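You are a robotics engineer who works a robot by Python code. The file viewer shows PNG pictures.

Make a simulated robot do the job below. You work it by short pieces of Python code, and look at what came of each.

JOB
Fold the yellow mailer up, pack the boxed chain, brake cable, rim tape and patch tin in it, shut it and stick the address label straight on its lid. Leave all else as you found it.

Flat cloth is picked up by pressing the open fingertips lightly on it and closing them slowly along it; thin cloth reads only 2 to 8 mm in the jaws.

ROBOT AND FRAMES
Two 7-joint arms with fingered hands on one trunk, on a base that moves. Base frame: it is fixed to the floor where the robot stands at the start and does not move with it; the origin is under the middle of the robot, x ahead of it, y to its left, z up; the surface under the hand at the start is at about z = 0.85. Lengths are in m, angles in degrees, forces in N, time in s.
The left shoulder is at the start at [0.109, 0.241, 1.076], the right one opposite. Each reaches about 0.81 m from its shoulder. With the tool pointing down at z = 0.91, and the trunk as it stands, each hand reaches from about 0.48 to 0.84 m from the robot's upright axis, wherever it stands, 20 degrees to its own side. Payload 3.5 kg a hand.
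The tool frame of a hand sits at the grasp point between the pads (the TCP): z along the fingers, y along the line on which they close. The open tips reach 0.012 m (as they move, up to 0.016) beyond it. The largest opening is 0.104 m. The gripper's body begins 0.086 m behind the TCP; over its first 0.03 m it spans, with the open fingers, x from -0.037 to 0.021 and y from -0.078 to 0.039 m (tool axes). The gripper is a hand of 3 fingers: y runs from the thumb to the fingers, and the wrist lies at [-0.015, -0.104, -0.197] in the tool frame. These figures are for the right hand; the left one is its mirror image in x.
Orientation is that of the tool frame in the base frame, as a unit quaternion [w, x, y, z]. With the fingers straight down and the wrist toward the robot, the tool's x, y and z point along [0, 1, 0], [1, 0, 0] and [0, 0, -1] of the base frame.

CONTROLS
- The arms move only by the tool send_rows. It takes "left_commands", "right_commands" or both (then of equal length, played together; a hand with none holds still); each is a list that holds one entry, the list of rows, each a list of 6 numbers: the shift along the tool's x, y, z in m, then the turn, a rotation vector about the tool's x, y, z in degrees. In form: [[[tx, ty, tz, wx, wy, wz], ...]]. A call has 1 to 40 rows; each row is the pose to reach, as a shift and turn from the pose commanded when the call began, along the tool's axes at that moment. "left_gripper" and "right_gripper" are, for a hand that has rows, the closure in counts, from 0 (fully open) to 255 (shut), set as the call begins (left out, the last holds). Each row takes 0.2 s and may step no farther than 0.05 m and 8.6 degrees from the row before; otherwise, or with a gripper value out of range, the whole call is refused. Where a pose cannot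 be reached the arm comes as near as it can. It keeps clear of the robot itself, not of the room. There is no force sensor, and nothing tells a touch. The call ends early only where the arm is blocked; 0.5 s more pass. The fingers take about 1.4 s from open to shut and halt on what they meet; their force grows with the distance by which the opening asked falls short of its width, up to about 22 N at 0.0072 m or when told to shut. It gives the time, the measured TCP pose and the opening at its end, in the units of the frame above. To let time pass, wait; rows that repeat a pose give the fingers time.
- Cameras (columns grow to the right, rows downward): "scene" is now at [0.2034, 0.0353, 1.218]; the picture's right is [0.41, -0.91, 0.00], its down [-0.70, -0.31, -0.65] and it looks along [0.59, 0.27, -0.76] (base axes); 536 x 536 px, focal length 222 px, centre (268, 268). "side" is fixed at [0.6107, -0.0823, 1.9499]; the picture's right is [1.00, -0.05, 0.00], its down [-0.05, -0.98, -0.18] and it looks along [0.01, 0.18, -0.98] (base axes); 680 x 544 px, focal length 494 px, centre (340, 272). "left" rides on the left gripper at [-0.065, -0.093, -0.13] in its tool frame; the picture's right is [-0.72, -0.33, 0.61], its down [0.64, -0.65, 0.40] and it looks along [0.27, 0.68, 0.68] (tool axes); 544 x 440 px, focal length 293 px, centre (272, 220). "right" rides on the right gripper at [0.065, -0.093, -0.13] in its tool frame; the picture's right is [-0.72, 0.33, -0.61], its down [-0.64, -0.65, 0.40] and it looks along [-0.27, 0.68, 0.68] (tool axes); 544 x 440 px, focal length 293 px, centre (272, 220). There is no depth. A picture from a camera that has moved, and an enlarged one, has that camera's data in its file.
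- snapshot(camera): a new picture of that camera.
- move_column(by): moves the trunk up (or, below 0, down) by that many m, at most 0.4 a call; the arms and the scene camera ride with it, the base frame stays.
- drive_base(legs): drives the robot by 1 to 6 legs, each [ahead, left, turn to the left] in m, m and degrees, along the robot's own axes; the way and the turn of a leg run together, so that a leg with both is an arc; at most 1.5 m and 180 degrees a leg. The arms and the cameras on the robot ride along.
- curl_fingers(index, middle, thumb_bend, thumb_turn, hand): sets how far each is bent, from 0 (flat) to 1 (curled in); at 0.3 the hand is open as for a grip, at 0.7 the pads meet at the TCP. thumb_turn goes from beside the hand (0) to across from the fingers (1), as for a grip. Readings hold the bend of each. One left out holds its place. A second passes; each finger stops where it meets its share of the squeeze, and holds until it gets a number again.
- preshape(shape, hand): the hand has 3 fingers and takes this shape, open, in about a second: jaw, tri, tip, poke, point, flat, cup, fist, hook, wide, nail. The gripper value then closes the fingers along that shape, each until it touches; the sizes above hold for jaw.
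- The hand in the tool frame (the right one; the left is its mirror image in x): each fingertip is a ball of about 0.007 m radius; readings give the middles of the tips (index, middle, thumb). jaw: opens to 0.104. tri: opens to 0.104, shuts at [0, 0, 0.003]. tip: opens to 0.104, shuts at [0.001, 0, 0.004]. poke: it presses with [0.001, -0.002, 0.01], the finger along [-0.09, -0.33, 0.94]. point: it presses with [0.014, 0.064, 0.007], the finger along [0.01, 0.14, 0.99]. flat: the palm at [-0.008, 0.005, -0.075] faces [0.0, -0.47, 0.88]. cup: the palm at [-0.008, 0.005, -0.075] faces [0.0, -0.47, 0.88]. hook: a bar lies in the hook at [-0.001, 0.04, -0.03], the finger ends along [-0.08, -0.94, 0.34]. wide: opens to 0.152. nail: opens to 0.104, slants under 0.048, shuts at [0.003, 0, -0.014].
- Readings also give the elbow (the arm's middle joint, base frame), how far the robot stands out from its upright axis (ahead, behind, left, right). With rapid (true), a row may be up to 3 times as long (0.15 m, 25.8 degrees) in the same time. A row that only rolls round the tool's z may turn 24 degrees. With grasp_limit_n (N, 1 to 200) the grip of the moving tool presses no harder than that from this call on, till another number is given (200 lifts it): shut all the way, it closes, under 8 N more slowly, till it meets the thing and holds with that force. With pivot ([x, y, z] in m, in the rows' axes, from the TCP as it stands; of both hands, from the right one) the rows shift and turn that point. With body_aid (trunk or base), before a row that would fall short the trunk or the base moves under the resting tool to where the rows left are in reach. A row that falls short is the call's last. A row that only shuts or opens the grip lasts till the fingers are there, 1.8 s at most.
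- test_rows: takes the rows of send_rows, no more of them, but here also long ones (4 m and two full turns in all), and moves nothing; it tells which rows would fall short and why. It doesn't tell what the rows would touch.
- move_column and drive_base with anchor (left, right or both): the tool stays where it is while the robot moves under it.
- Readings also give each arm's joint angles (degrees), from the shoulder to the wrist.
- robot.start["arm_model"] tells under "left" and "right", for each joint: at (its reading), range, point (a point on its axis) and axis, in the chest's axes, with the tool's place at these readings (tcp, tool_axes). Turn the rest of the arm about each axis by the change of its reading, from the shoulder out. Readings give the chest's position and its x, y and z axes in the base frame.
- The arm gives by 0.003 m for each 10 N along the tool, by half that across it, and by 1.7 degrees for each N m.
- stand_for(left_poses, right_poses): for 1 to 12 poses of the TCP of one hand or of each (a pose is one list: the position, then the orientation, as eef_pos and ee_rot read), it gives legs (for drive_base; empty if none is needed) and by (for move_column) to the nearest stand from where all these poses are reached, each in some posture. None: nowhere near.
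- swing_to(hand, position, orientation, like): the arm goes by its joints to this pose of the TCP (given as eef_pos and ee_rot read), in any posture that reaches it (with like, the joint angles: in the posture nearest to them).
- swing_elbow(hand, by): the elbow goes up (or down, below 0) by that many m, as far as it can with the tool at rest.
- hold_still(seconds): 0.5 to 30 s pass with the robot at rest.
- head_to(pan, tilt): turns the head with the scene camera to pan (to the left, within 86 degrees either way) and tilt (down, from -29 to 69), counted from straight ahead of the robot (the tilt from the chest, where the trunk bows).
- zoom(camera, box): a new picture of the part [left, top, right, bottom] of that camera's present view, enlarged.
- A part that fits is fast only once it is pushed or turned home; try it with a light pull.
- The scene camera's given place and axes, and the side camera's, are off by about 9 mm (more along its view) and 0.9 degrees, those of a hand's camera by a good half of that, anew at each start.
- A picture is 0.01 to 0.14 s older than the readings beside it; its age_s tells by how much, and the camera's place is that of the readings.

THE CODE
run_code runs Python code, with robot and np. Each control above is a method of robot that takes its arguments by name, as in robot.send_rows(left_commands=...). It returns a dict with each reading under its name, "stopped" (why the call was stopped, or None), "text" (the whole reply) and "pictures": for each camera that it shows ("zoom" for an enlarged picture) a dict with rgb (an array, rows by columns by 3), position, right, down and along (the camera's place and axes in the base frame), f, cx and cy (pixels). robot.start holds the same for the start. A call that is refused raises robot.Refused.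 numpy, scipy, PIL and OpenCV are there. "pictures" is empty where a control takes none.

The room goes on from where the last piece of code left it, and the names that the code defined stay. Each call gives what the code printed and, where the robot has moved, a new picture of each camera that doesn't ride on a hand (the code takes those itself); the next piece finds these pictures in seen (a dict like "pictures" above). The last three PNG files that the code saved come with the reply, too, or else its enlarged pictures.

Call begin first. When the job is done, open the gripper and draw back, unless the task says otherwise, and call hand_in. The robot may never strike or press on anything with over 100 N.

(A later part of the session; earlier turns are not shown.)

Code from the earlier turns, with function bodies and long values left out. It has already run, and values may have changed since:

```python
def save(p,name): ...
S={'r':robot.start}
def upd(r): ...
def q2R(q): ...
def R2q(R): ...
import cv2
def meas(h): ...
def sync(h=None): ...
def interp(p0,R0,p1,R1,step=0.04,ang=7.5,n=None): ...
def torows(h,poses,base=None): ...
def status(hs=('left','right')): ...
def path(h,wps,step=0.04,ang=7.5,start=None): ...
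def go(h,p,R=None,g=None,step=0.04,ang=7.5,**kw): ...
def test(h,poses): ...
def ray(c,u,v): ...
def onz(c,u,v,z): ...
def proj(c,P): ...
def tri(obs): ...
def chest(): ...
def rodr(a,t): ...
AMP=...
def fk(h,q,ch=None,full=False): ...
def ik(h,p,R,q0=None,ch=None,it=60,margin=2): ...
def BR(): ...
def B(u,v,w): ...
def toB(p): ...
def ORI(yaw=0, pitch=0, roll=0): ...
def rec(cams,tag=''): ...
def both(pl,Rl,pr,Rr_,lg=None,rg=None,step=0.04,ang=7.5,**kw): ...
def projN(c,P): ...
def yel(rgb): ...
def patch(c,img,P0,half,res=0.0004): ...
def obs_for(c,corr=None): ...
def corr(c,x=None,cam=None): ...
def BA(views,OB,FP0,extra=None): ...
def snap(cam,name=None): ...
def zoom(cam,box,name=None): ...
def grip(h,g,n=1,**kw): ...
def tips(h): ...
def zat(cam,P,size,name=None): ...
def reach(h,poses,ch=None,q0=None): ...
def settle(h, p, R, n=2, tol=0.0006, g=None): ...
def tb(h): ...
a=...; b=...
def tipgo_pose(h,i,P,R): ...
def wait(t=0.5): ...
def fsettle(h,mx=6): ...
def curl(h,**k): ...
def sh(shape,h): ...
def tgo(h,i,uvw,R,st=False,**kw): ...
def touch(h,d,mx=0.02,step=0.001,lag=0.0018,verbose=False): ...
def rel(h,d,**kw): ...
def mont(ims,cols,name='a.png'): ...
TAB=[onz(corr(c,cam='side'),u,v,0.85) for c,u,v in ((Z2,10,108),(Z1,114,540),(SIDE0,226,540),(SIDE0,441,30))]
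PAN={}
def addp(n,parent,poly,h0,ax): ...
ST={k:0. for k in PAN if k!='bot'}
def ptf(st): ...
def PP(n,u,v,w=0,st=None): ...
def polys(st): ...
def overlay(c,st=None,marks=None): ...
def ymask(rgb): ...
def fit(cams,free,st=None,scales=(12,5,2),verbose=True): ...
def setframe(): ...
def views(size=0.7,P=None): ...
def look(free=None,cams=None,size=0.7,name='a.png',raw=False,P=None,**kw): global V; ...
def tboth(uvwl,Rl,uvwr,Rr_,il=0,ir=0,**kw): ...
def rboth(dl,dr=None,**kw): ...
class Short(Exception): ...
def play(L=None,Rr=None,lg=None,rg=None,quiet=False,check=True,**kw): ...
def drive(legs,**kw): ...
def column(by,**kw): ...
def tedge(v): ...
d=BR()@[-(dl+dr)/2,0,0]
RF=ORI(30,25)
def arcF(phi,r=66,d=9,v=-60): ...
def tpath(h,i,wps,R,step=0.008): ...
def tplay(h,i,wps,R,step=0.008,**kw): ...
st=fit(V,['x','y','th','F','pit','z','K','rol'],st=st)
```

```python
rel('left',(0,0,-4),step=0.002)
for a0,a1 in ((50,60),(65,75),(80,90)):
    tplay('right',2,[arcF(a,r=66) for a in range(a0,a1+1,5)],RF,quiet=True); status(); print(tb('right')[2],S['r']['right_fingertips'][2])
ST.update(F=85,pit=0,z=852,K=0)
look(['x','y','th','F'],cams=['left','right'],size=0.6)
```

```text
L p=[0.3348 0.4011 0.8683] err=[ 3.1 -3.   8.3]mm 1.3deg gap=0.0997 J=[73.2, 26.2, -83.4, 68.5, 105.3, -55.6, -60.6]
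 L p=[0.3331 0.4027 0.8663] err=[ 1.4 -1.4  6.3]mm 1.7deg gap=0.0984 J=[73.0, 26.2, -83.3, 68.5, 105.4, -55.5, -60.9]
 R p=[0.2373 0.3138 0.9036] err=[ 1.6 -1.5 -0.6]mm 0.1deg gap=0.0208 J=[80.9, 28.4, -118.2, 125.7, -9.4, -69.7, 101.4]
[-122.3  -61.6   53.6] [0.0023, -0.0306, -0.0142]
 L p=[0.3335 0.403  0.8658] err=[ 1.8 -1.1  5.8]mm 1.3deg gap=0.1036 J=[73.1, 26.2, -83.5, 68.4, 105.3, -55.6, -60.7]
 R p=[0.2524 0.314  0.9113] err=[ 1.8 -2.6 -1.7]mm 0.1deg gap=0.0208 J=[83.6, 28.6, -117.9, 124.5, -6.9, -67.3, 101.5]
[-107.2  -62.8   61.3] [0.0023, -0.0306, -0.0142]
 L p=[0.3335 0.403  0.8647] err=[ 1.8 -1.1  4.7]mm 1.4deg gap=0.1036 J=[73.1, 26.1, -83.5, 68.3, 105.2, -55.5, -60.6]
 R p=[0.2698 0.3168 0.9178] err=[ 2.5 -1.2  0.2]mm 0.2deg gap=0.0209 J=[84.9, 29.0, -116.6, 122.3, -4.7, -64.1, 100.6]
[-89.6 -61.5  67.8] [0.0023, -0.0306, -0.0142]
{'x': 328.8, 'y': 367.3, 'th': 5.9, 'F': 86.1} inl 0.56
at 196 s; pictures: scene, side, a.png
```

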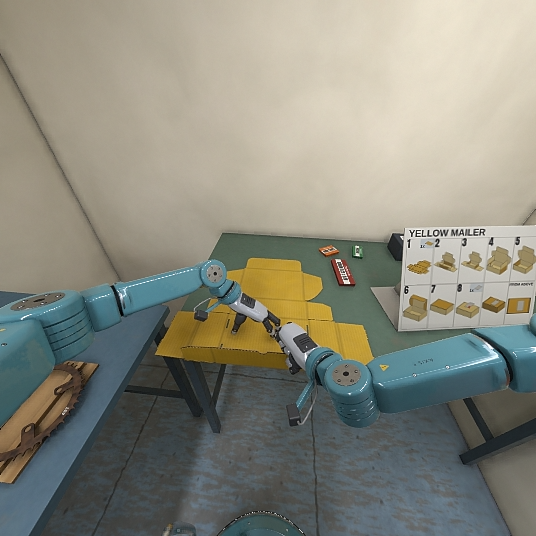

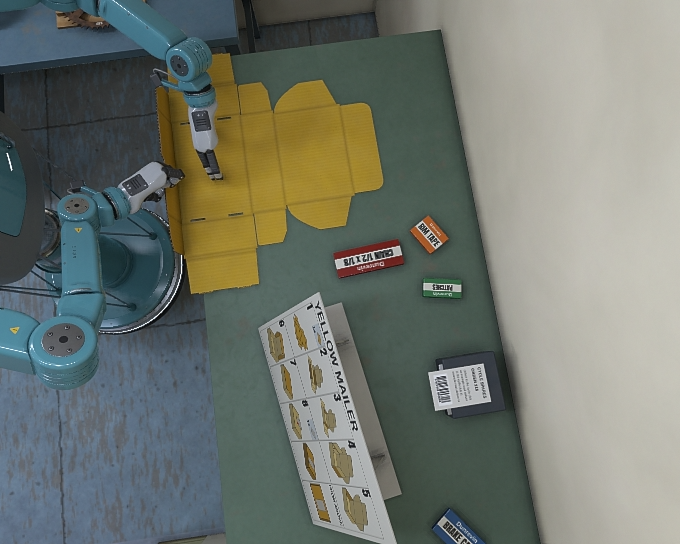

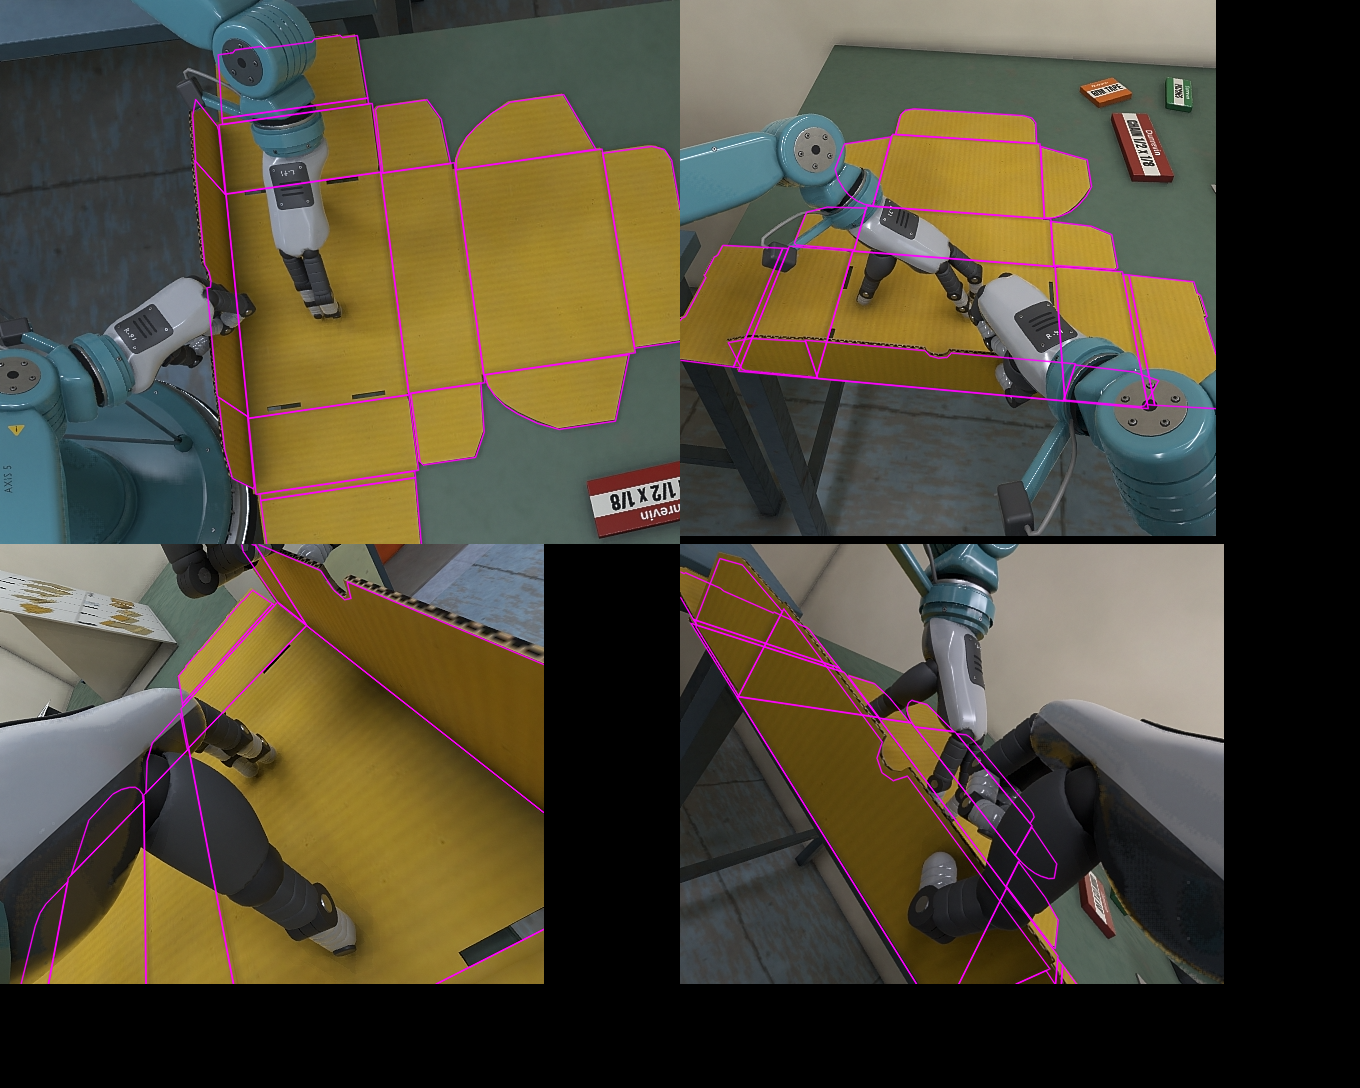

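```python
tplay('right',2,[arcF(a,r=66,d=10+(90-a)*0.2) for a in range(85,29,-5)],RF)
setframe(); ST['F']=55
look(['x','y','th','F'],cams=['left','right'],size=0.6,scales=(30,12,5,2))
wait(3); V=[snap('left'),zat('scene',B(-60,100,10),0.4)]; fit(V,['F']);
```

```text
R p=[0.2119 0.3101 0.8652] err=[ 3.5 -2.8 -0.3]mm 0.2deg gap=0.0188 J=[74.6, 26.8, -121.4, 123.7, -16.8, -72.5, 103.5]
{'x': 328.1, 'y': 367.2, 'th': 5.9, 'F': 28.5} inl 0.55
{'F': 30.2} inl 0.53
at 203 s; pictures: scene, side, a.png
```

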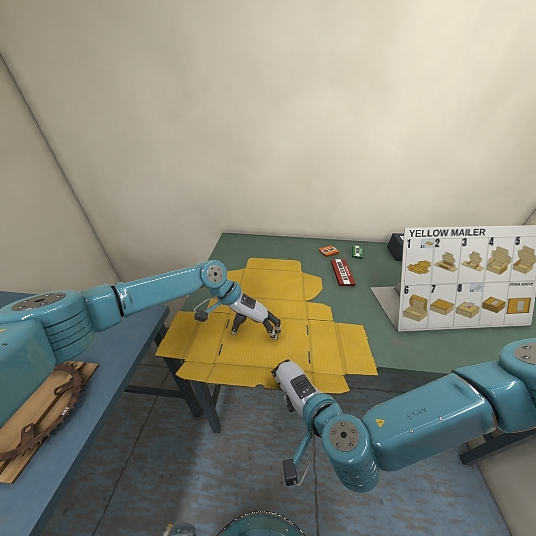

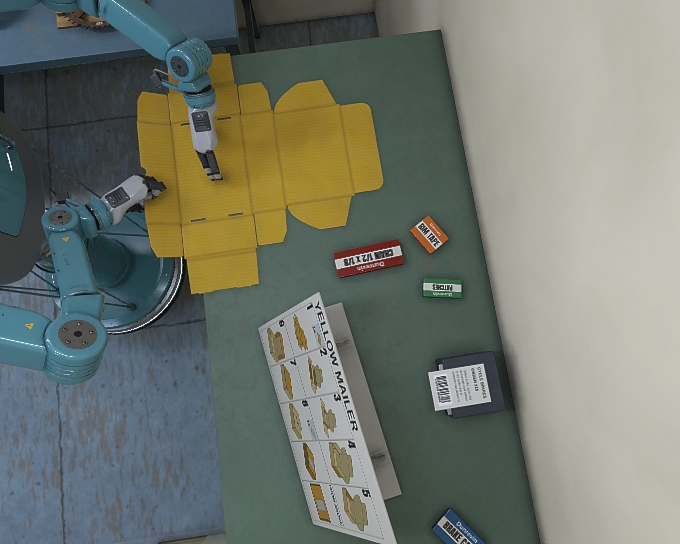

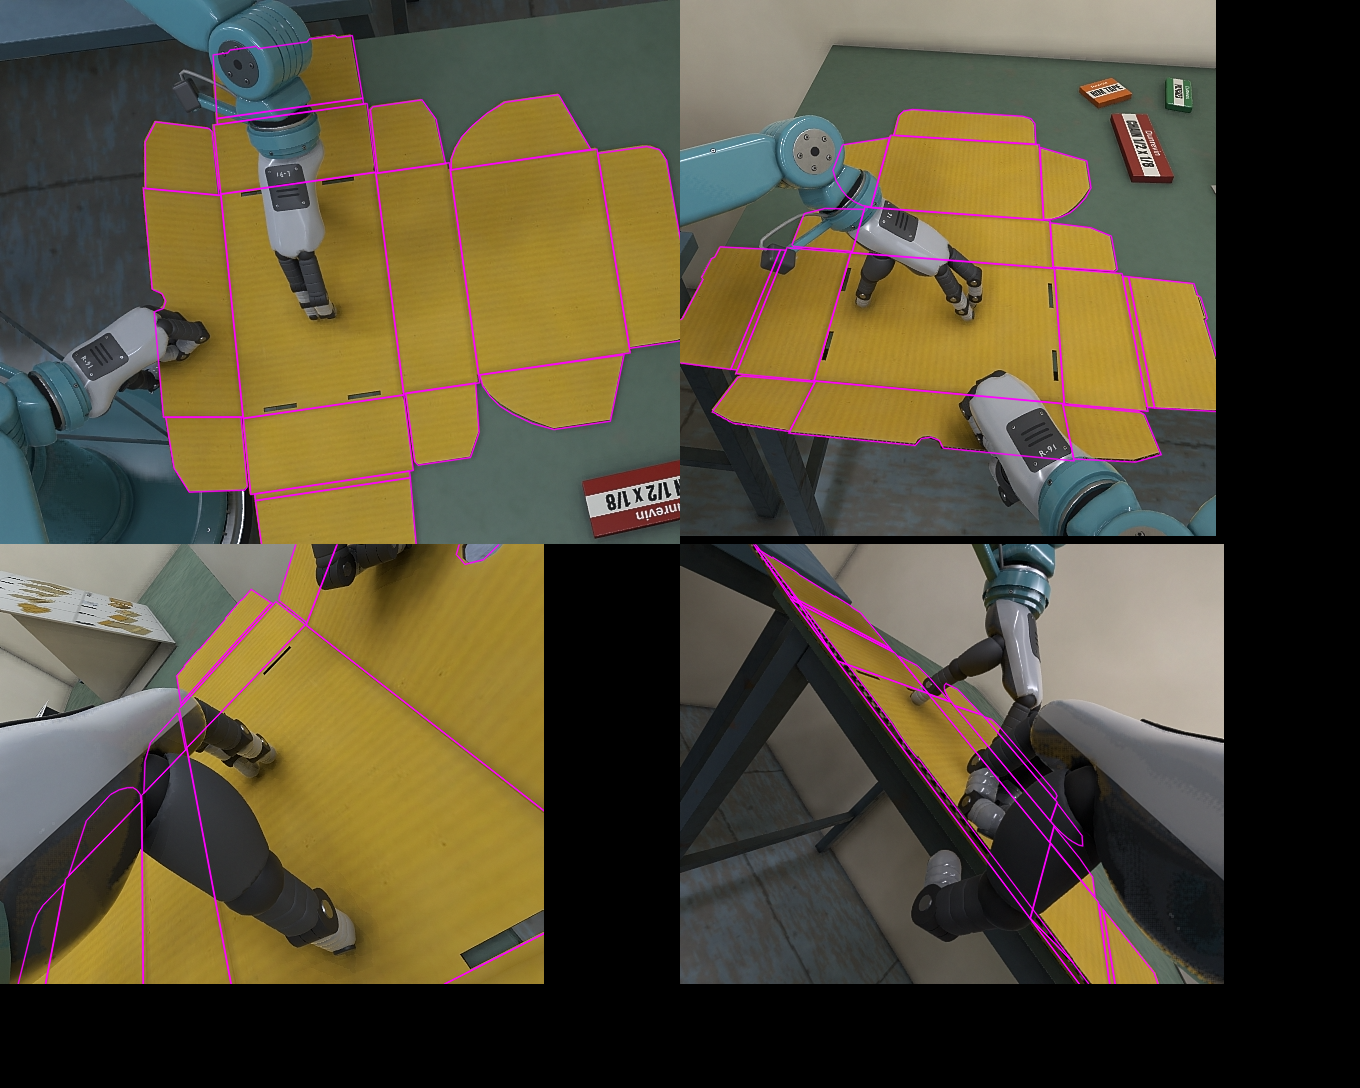

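```python
RF=ORI(15,25)
def arcF(phi,r=66,d=9,v=-85):
    f=np.radians(phi); return (-83-r*np.cos(f)-d*np.sin(f),v,1.5+r*np.sin(f)-d*np.cos(f))
tplay('right',2,[arcF(a,r=67) for a in range(35,121,5)],RF)
ST['F']=117
look(['x','y','th','F'],cams=['left','right'],size=0.6,name='b.png'); status()
tplay('right',2,[arcF(a,r=67) for a in range(115,89,-5)]+[(-135,-85,69),(-175,-85,75)],RF)
ST['F']=75
look(['x','y','th','F'],cams=['left','right'],size=0.6,scales=(30,12,5,2))
```

```text
R p=[0.3132 0.2854 0.9145] err=[ 1.7 -2.4  1.7]mm 0.2deg gap=0.0186 J=[80.9, 29.2, -111.3, 117.3, -1.6, -72.5, 101.6]
{'x': 335.3, 'y': 366.5, 'th': 8.4, 'F': 113.9} inl 0.57
 L p=[0.3333 0.4034 0.8622] err=[ 1.6 -0.7  2.2]mm 1.0deg gap=0.096 J=[72.9, 25.9, -83.6, 68.0, 105.2, -55.6, -60.9]
 R p=[0.3132 0.2854 0.9145] err=[ 1.7 -2.4  1.7]mm 0.2deg gap=0.0186 J=[80.9, 29.2, -111.3, 117.3, -1.6, -72.5, 101.6]
 R p=[0.1972 0.2716 0.9258] err=[ 2.3 -3.9  1.4]mm 0.2deg gap=0.0187 J=[75.5, 27.4, -116.5, 137.6, -9.6, -96.5, 103.2]
{'x': 334.0, 'y': 366.4, 'th': 8.4, 'F': 81.9} inl 0.64
at 215 s; pictures: scene, side, b.png, a.png
```

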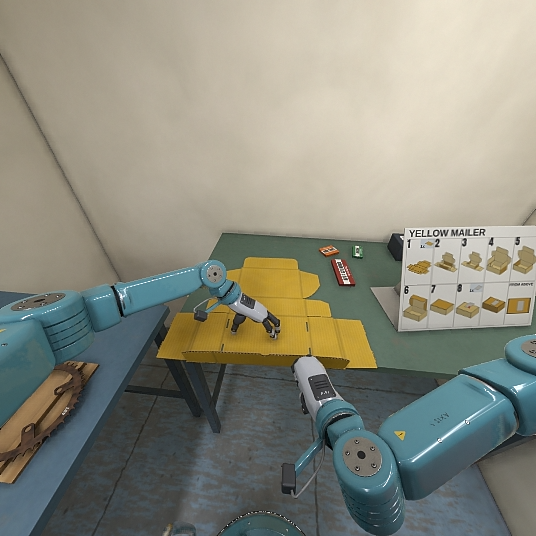

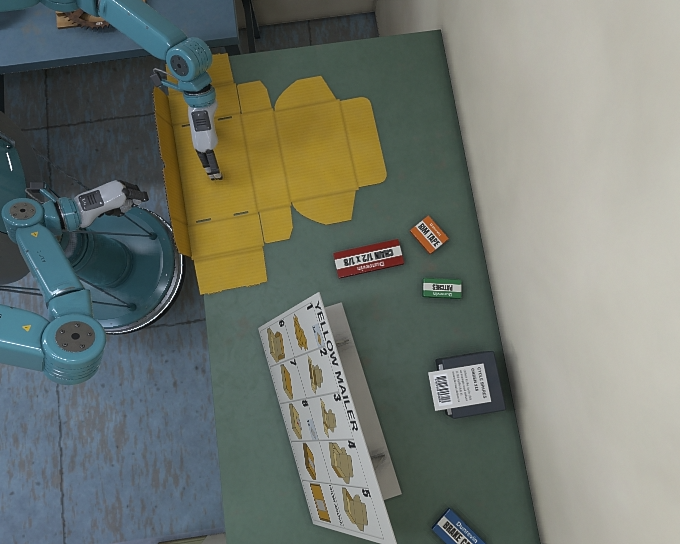

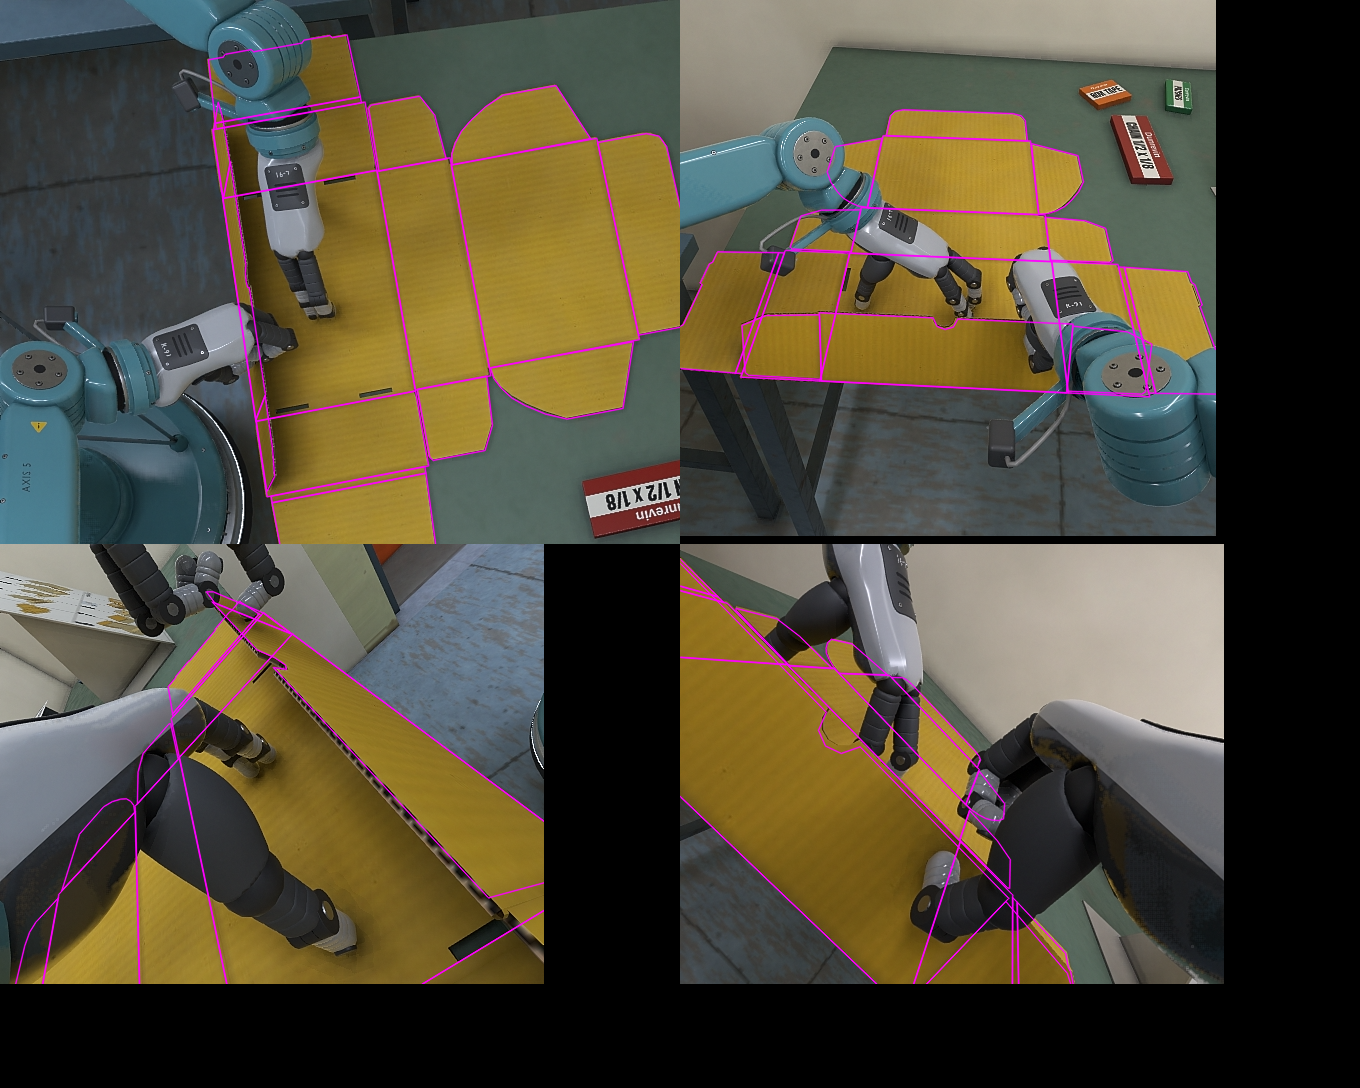

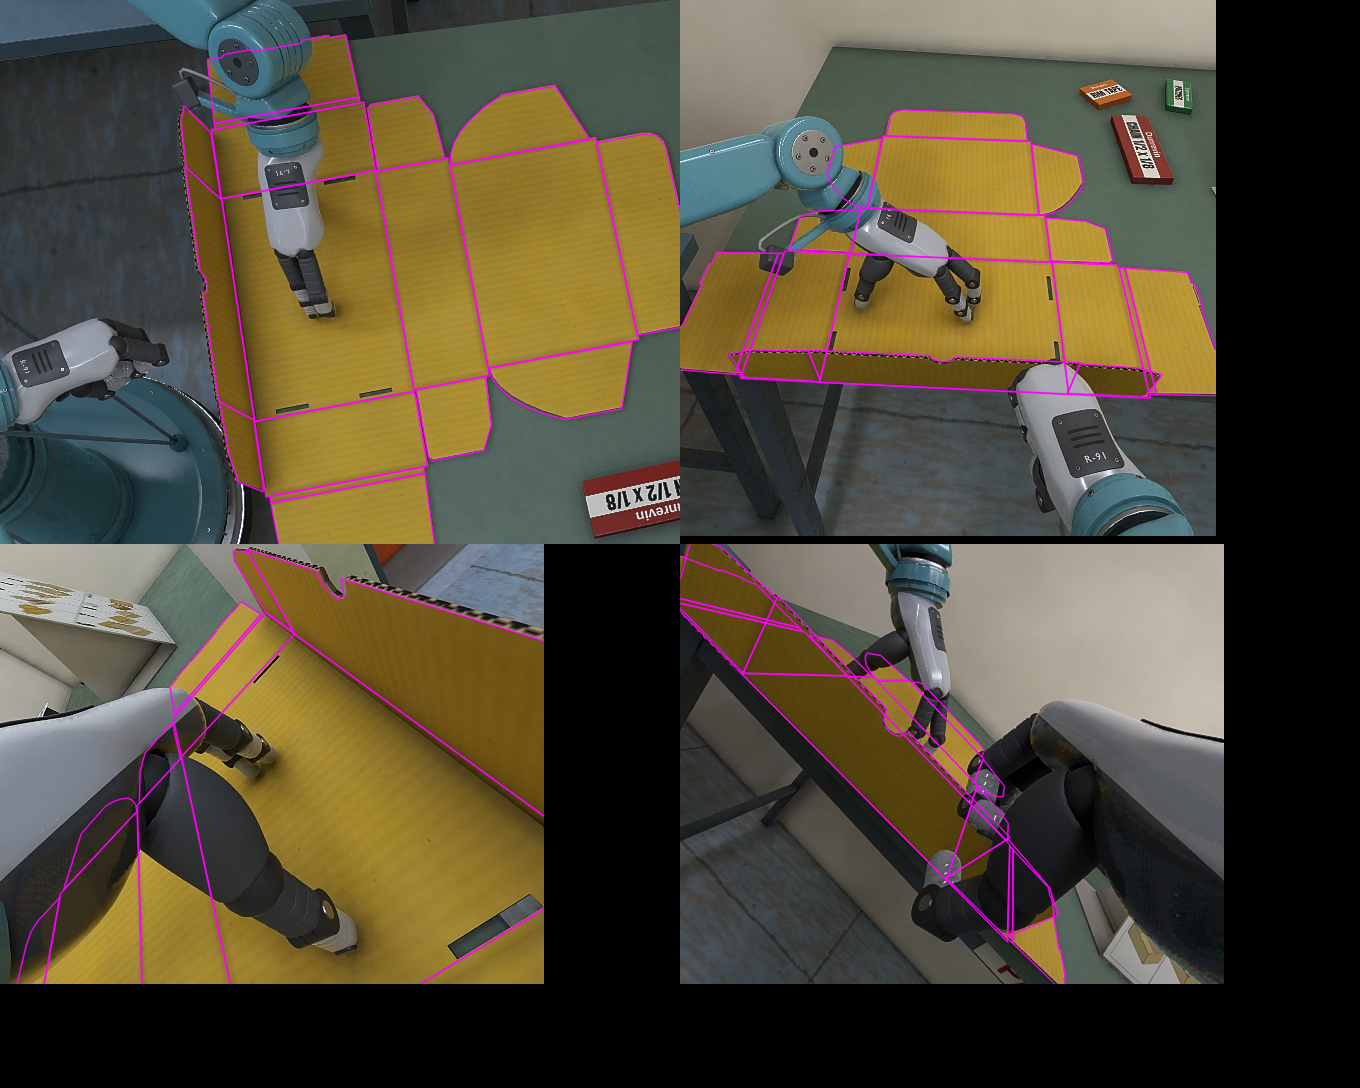

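```python
setframe()
wait(10); V=[snap('left'),zat('scene',B(-60,100,10),0.4)]; fit(V,['F']);
rel('left',(0,0,-3),step=0.002)
tplay('right',2,[(-135,-75,69)]+[arcF(a,r=67,v=-75) for a in range(85,126,5)],RF)
ST['F']=122
V=views(0.6)+[snap('left')]; ST.update(fit(V,['x','y','th','F'])); status()
tplay('right',2,[arcF(a,r=67,v=-75) for a in range(120,89,-5)]+[(-135,-75,69),(-175,-75,75)],RF)
ST['F']=88
look(['x','y','th','F'],cams=['left','right'],size=0.6); setframe()
```

```text
{'F': 81.9} inl 0.62
 L p=[0.3343 0.4036 0.8631] err=[ 2.6 -0.5  6.1]mm 1.3deg gap=0.0966 J=[72.7, 26.0, -83.3, 68.0, 105.4, -55.5, -61.5]
 R p=[0.3256 0.2923 0.9112] err=[ 1.1 -1.9  1.3]mm 0.2deg gap=0.0193 J=[81.0, 27.9, -110.7, 113.9, -0.7, -70.2, 101.3]
{'x': 335.2, 'y': 366.3, 'th': 8.4, 'F': 126.7} inl 0.62
 L p=[0.3327 0.4025 0.8622] err=[ 1.  -1.6  5.2]mm 1.3deg gap=0.0949 J=[72.7, 26.0, -83.3, 68.0, 105.4, -55.5, -61.5]
 R p=[0.3256 0.2923 0.9112] err=[ 1.1 -1.9  1.3]mm 0.2deg gap=0.0193 J=[81.0, 27.9, -110.7, 113.9, -0.7, -70.2, 101.3]
 R p=[0.2071 0.2737 0.9239] err=[ 3.2 -2.5 -0.7]mm 0.2deg gap=0.0187 J=[76.5, 27.8, -116.1, 136.2, -8.6, -94.4, 103.4]
{'x': 334.0, 'y': 366.3, 'th': 8.4, 'F': 89.8} inl 0.6
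at 238 s; pictures: scene, side, a.png
```

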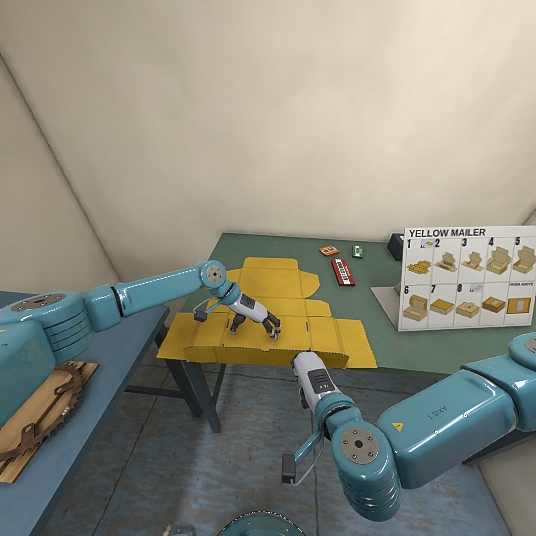

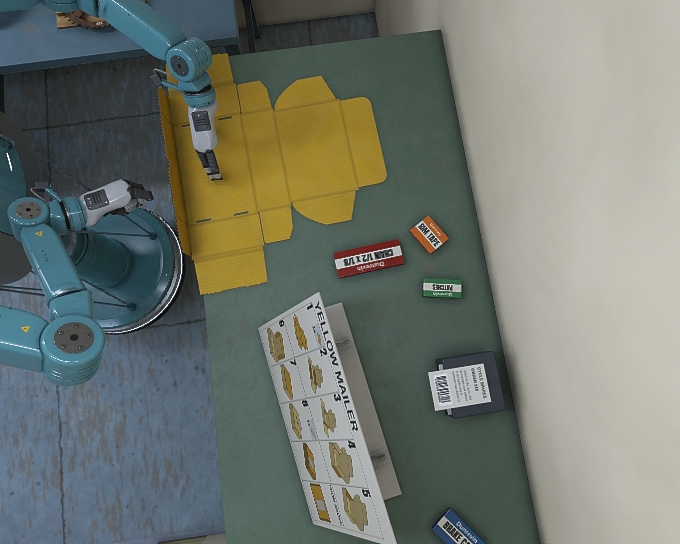

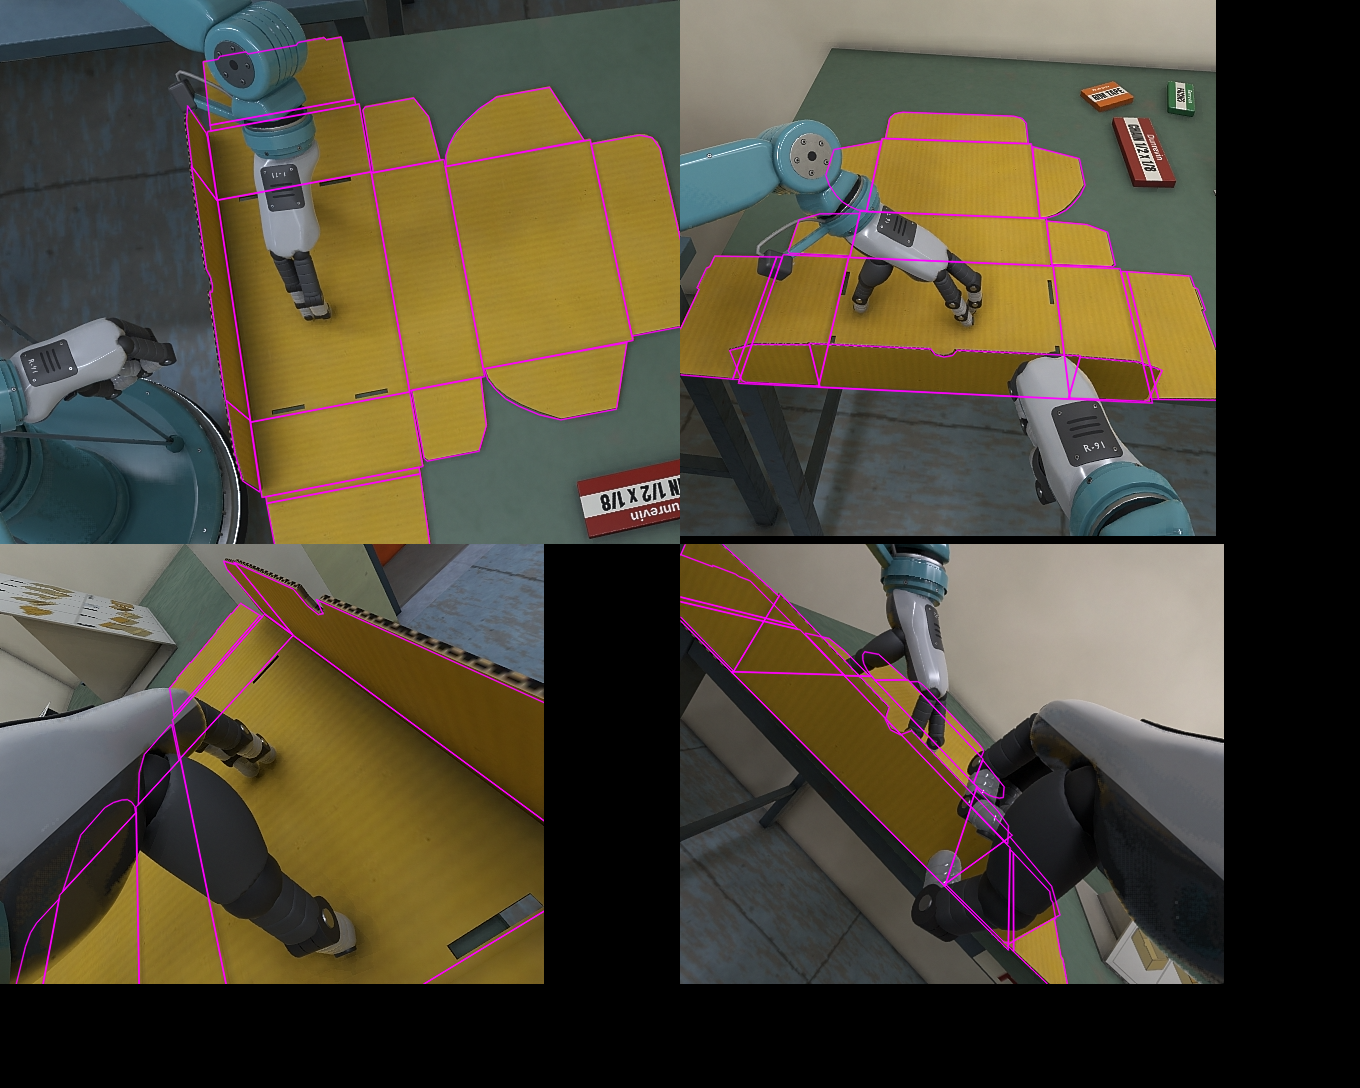

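```python
def axesR(z,y):
    z=np.array(z,float); z/=np.linalg.norm(z); y=np.array(y,float); y-=z*(y@z); y/=np.linalg.norm(y)
    return BR()@np.array([np.cross(y,z),y,z]).T
def ikall(h,p,R,n=25,ch=None):
    rng=np.random.default_rng(0); sols=[]; m=AMP[h]
    for i in range(n):
        q0=np.r_[rng.uniform(40,120),rng.uniform(10,70),rng.uniform(-130,-20),rng.uniform(40,120),rng.uniform(-150,150),rng.uniform(-100,100),rng.uniform(-160,160)]
        q,ep,er,P=ik(h,p,R,q0,ch,it=80)
        if ep+er<1: sols.append((np.round(q),np.round(toB(P[3])),round(float(np.min(np.minimum(q-m['rg'][:,0],m['rg'][:,1]-q))))))
    return sorted(sols,key=lambda s:-s[2])
def poseK(phi,psi,r=88,v=103,d=9,tilt=12,tip=(-0.0,0.025,0.008)):
    f=np.radians(phi); s=np.radians(psi); t=np.radians(tilt)
    P=B(83+r*np.cos(f)+d*np.sin(f),v,1.5+r*np.sin(f)-d*np.cos(f))
    R=axesR((0,-np.cos(t),-np.sin(t)),(np.sin(s),0,-np.cos(s)))
    return tipgo_pose('left',tip,P,R)
print(tedge(0),toB(S['r']['chest position']))
for phi,psi in ((35,20),(35,45),(60,65),(90,90),(126,100)):
    print(phi,psi)
    for s_ in ikall('left',*poseK(phi,psi),n=16)[:4]: print('   ',s_)
```

```text
-53.11973346205997 [-483.184   -11.3612  382.1   ]
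35 20
    (array([  73.,   15.,  -55.,   19.,  -78.,   67., -114.]), array([-168.,  270.,  278.]), 17)
    (array([  69.,    9.,   -6.,   18., -126.,   74., -115.]), array([-170.,  257.,  270.]), 16)
    (array([  74.,   16.,  -60.,   18.,  -74.,   66., -114.]), array([-168.,  270.,  279.]), 16)
    (array([  73.,   15.,  -55.,   18.,  -79.,   67., -114.]), array([-168.,  270.,  278.]), 16)
35 45
    (array([  60.,   28.,  -55.,   47.,  -74.,   46., -127.]), array([-211.,  337.,  230.]), 45)
    (array([  57.,   26.,  -44.,   47.,  -83.,   50., -125.]), array([-215.,  328.,  218.]), 45)
    (array([ 64.,  30., -67.,  47., 119., -42.,  51.]), array([-205.,  344.,  245.]), 45)
    (array([ 56.,  25., -40.,  47.,  93., -52.,  55.]), array([-216.,  324.,  214.]), 45)
60 65
    (array([ 44.,  31., -36.,  66.,  98., -41.,  40.]), array([-260.,  360.,  184.]), 54)
    (array([ 55.,  39., -61.,  66., 123., -29.,  33.]), array([-244.,  388.,  226.]), 41)
    (array([  39.,   22.,  -17.,   66.,  -98.,   52., -140.]), array([-268.,  324.,  158.]), 32)
    (array([  44.,   30.,  -34.,   66.,  -84.,   42., -140.]), array([-261.,  357.,  182.]), 32)
90 90
    (array([ 31.,  31., -25.,  75., 114., -37.,   2.]), array([-309.,  366.,  150.]), 50)
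    (array([  70.,   47., -101.,   75.,   42.,   28.,  113.]), array([-240.,  419.,  275.]), 46)
    (array([ 55.,  47., -77.,  75.,  10.,  23., 135.]), array([-264.,  419.,  237.]), 37)
    (array([  81.,   44., -121.,   75., -117.,  -36.,  -78.]), array([-218.,  408.,  306.]), 26)
126 100
    (array([ 48.,  51., -77.,  82.,  27.,  29., 106.]), array([-292.,  436.,  227.]), 62)
    (array([ 37.,  48., -59.,  82.,   3.,  27., 123.]), array([-313.,  429.,  200.]), 49)
    (array([ 19.,  30., -19.,  82., 121., -39., -16.]), array([-357.,  367.,  128.]), 43)
    (array([ 28.,  43., -42.,  82., -24.,  28., 142.]), array([-333.,  413.,  171.]), 30)
at 238 s; pictures: none, as the robot has not moved
```

```python
from scipy.optimize import brentq
def chain(base,tip,ls,sgn,cpl=0.8):
    # planar (y,z) chain from base to tip, bending toward -y (sgn=+1) or +y (sgn=-1)
    b=np.array(base); t=np.array(tip); D=np.linalg.norm((t-b)[1:])
    def pts_(a):
        ang=np.cumsum([0,a,a*cpl])*sgn; return np.cumsum([[-l*np.sin(x),l*np.cos(x)] for l,x in zip(ls,ang)],0)
    f=lambda a: np.linalg.norm(pts_(a)[-1])-D
    a=0 if f(0)<=0 else (1.9 if f(1.9)>0 else brentq(f,0,1.9))
    P=pts_(a); d=np.arctan2(*(t-b)[1:])-np.arctan2(*P[-1]); c,s=np.cos(d),np.sin(d)
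    P=P@np.array([[c,-s],[s,c]])*(D/np.linalg.norm(P[-1])); fr=np.cumsum(ls)/sum(ls)
    return [b]+[np.array([b[0]+(t[0]-b[0])*k,b[1]+p[0],b[2]+p[1]]) for p,k in zip(P,fr)]
def hand_sph(h,tp=None):
    tp=np.array(tp if tp is not None else S['r'][h+'_fingertips'],float); m=np.array([1 if h=='right' else -1,1,1]); tp=tp*m; out=[]
    def cap(n,a,b,ra,rb):
        k=max(2,int(np.linalg.norm(np.array(a)-b)/min(ra,rb)*1.6)+1)
        for t in np.linspace(0,1,k): out.append((n,(np.array(a)*(1-t)+np.array(b)*t)*m,ra*(1-t)+rb*t))
    for n,i,x in (('idx',0,0.006),('mid',1,-0.015)):
        J=chain((x,0.026,-0.071),tp[i],(0.044,0.025,0.017),1)
        cap(n+'1',J[0],J[1],.0095,.0095); cap(n+'2',J[1],J[2],.009,.008); cap(n+'3',J[2],J[3],.008,.0075)
    J=chain((0.002,-0.034,-0.092),tp[2],(0.048,0.029,0.022),-1,1.3)
    cap('th1',J[0],J[1],.016,.013); cap('th2',J[1],J[2],.012,.0095); cap('th3',J[2],J[3],.0095,.0075)
    for x in (0.006,-0.014): cap('palm',(x,0.015,-0.080),(x-0.003,-0.035,-0.118),.017,.022)
    cap('flange',(-.015,-0.058,-0.136),(-.015,-0.075,-0.158),.034,.04); cap('wrist',(-.015,-0.085,-0.172),(-.015,-0.104,-0.197),.045,.052)
    cap('cam',(0.065,-0.093,-0.135),(0.068,-0.103,-0.145),.018,.018); cap('camarm',(0.0,-0.075,-0.158),(0.065,-0.1,-0.145),.007,.007)
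    return [o[0] for o in out],np.array([o[1] for o in out]),np.array([o[2] for o in out])
def draw_hand(im,c,h,pose=None,tp=None):
    n,P,r=hand_sph(h,tp); p,R=pose or meas(h); uv,w=projN(c,P@R.T+p)
    for a,b,d in zip(uv,r,w):
        if d>0.03: cv2.circle(im,(int(a[0]),int(a[1])),int(b*c['f']/d),(0,255,255),1)
    return im
from matplotlib.path import Path as MPath
def dist_poly(Q,poly):
    a=poly[:,:2]; b=np.roll(a,-1,0); ab=b-a; t=np.clip(((Q[:,None,:2]-a)*ab).sum(-1)/(ab*ab).sum(-1),0,1)
    d=np.linalg.norm(Q[:,None,:2]-(a+t[...,None]*ab),axis=-1).min(1); d[MPath(a).contains_points(Q[:,:2])]=0
    return np.hypot(d,Q[:,2]+0.9)-0.9
TABP=np.array([TAB[0],TAB[2]+(TAB[2]-TAB[0])*0.1,TAB[2]+(TAB[2]-TAB[0])*0.1+TAB[3]-TAB[0],TAB[3]])*1000
def clear(h,pose,st=None,tp=None,lim=6,other=None):
    n,P,r=hand_sph(h,tp); p,R=pose; Wd=(P@R.T+p)*1000; r=r*1000; T=ptf(st or ST); res={}
    def add(nm,d):
        for i in np.where(d<lim)[0]:
            k=n[i]+'-'+nm; res[k]=round(min(res.get(k,99),float(d[i])),1)
    for nm,pn in PAN.items():
        Rr_,t=T[nm]; add(nm,dist_poly((Wd-t)@Rr_,pn['poly'])-r)
    add('table',dist_poly(Wd-[0,0,850.9],TABP)+0.9-r)
    if other is not None:
        o='left' if h=='right' else 'right'; n2,P2,r2=hand_sph(o,other[2] if len(other)>2 else None); W2=(P2@other[1].T+other[0])*1000
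        add('other',(np.linalg.norm(Wd[:,None]-W2,axis=-1)-r2*1000).min(1)-r)
    return res
a=zat('scene',meas('left')[0]+[0,0.05,0.08],0.4); b=zat('scene',meas('right')[0]+[-0.05,0,0.05],0.35); c=snap('left'); d=zat('side',meas('left')[0]+[-0.08,0,0.08],0.5)
mont([draw_hand(draw_hand(v['rgb'].copy(),v,'left'),v,'right') for v in (a,b,d)],3)
print(clear('left',meas('left')),clear('right',meas('right')))
```

```text
Traceback (most recent call last):
  File "code41", line 32, in <module>
    from matplotlib.path import Path as MPath
ModuleNotFoundError: No module named 'matplotlib'
at 238 s; pictures: none, as the robot has not moved
```

```python
def dist_poly(Q,poly):
    a=poly[:,:2]; b=np.roll(a,-1,0); ab=b-a; q=Q[:,None,:2]; t=np.clip(((q-a)*ab).sum(-1)/(ab*ab).sum(-1),0,1)
    d=np.linalg.norm(q-(a+t[...,None]*ab),axis=-1).min(1)
    cr=((a[:,1]>q[...,1])!=(b[:,1]>q[...,1]))&(q[...,0]<a[:,0]+(q[...,1]-a[:,1])*ab[:,0]/np.where(ab[:,1]==0,1e-9,ab[:,1]))
    d[cr.sum(1)%2==1]=0
    return np.hypot(d,Q[:,2]+0.9)-0.9
TABP=np.array([TAB[0],TAB[2]+(TAB[2]-TAB[0])*0.1,TAB[2]+(TAB[2]-TAB[0])*0.1+TAB[3]-TAB[0],TAB[3]])*1000
def clear(h,pose,st=None,tp=None,lim=6,other=None):
    n,P,r=hand_sph(h,tp); p,R=pose; Wd=(P@R.T+p)*1000; r=r*1000; T=ptf(st or ST); res={}
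    def add(nm,d):
        for i in np.where(d<lim)[0]:
            k=n[i]+'-'+nm; res[k]=round(min(res.get(k,99),float(d[i])),1)
    for nm,pn in PAN.items():
        Rr_,t=T[nm]; add(nm,dist_poly((Wd-t)@Rr_,pn['poly'])-r)
    add('table',dist_poly(Wd-[0,0,850.9],TABP)+0.9-r)
    if other is not None:
        o='left' if h=='right' else 'right'; n2,P2,r2=hand_sph(o,other[2] if len(other)>2 else None); W2=(P2@other[1].T+other[0])*1000
        add('other',(np.linalg.norm(Wd[:,None]-W2,axis=-1)-r2*1000).min(1)-r)
    return res
a=zat('scene',meas('left')[0]+[0,0.05,0.08],0.4); b=zat('scene',meas('right')[0]+[-0.05,0,0.05],0.35); c=snap('left'); d=zat('side',meas('left')[0]+[-0.08,0,0.08],0.5)
mont([draw_hand(draw_hand(v['rgb'].copy(),v,'left'),v,'right') for v in (a,b,d)],3)
print(clear('left',meas('left')),clear('right',meas('right')))
```

```text
{'idx3-bot': 1.1, 'mid3-bot': 0.4, 'th3-bot': 1.0, 'idx3-table': 3.1, 'mid3-table': 2.4, 'th3-table': 3.0} {}
at 240 s; pictures: none, as the robot has not moved
```

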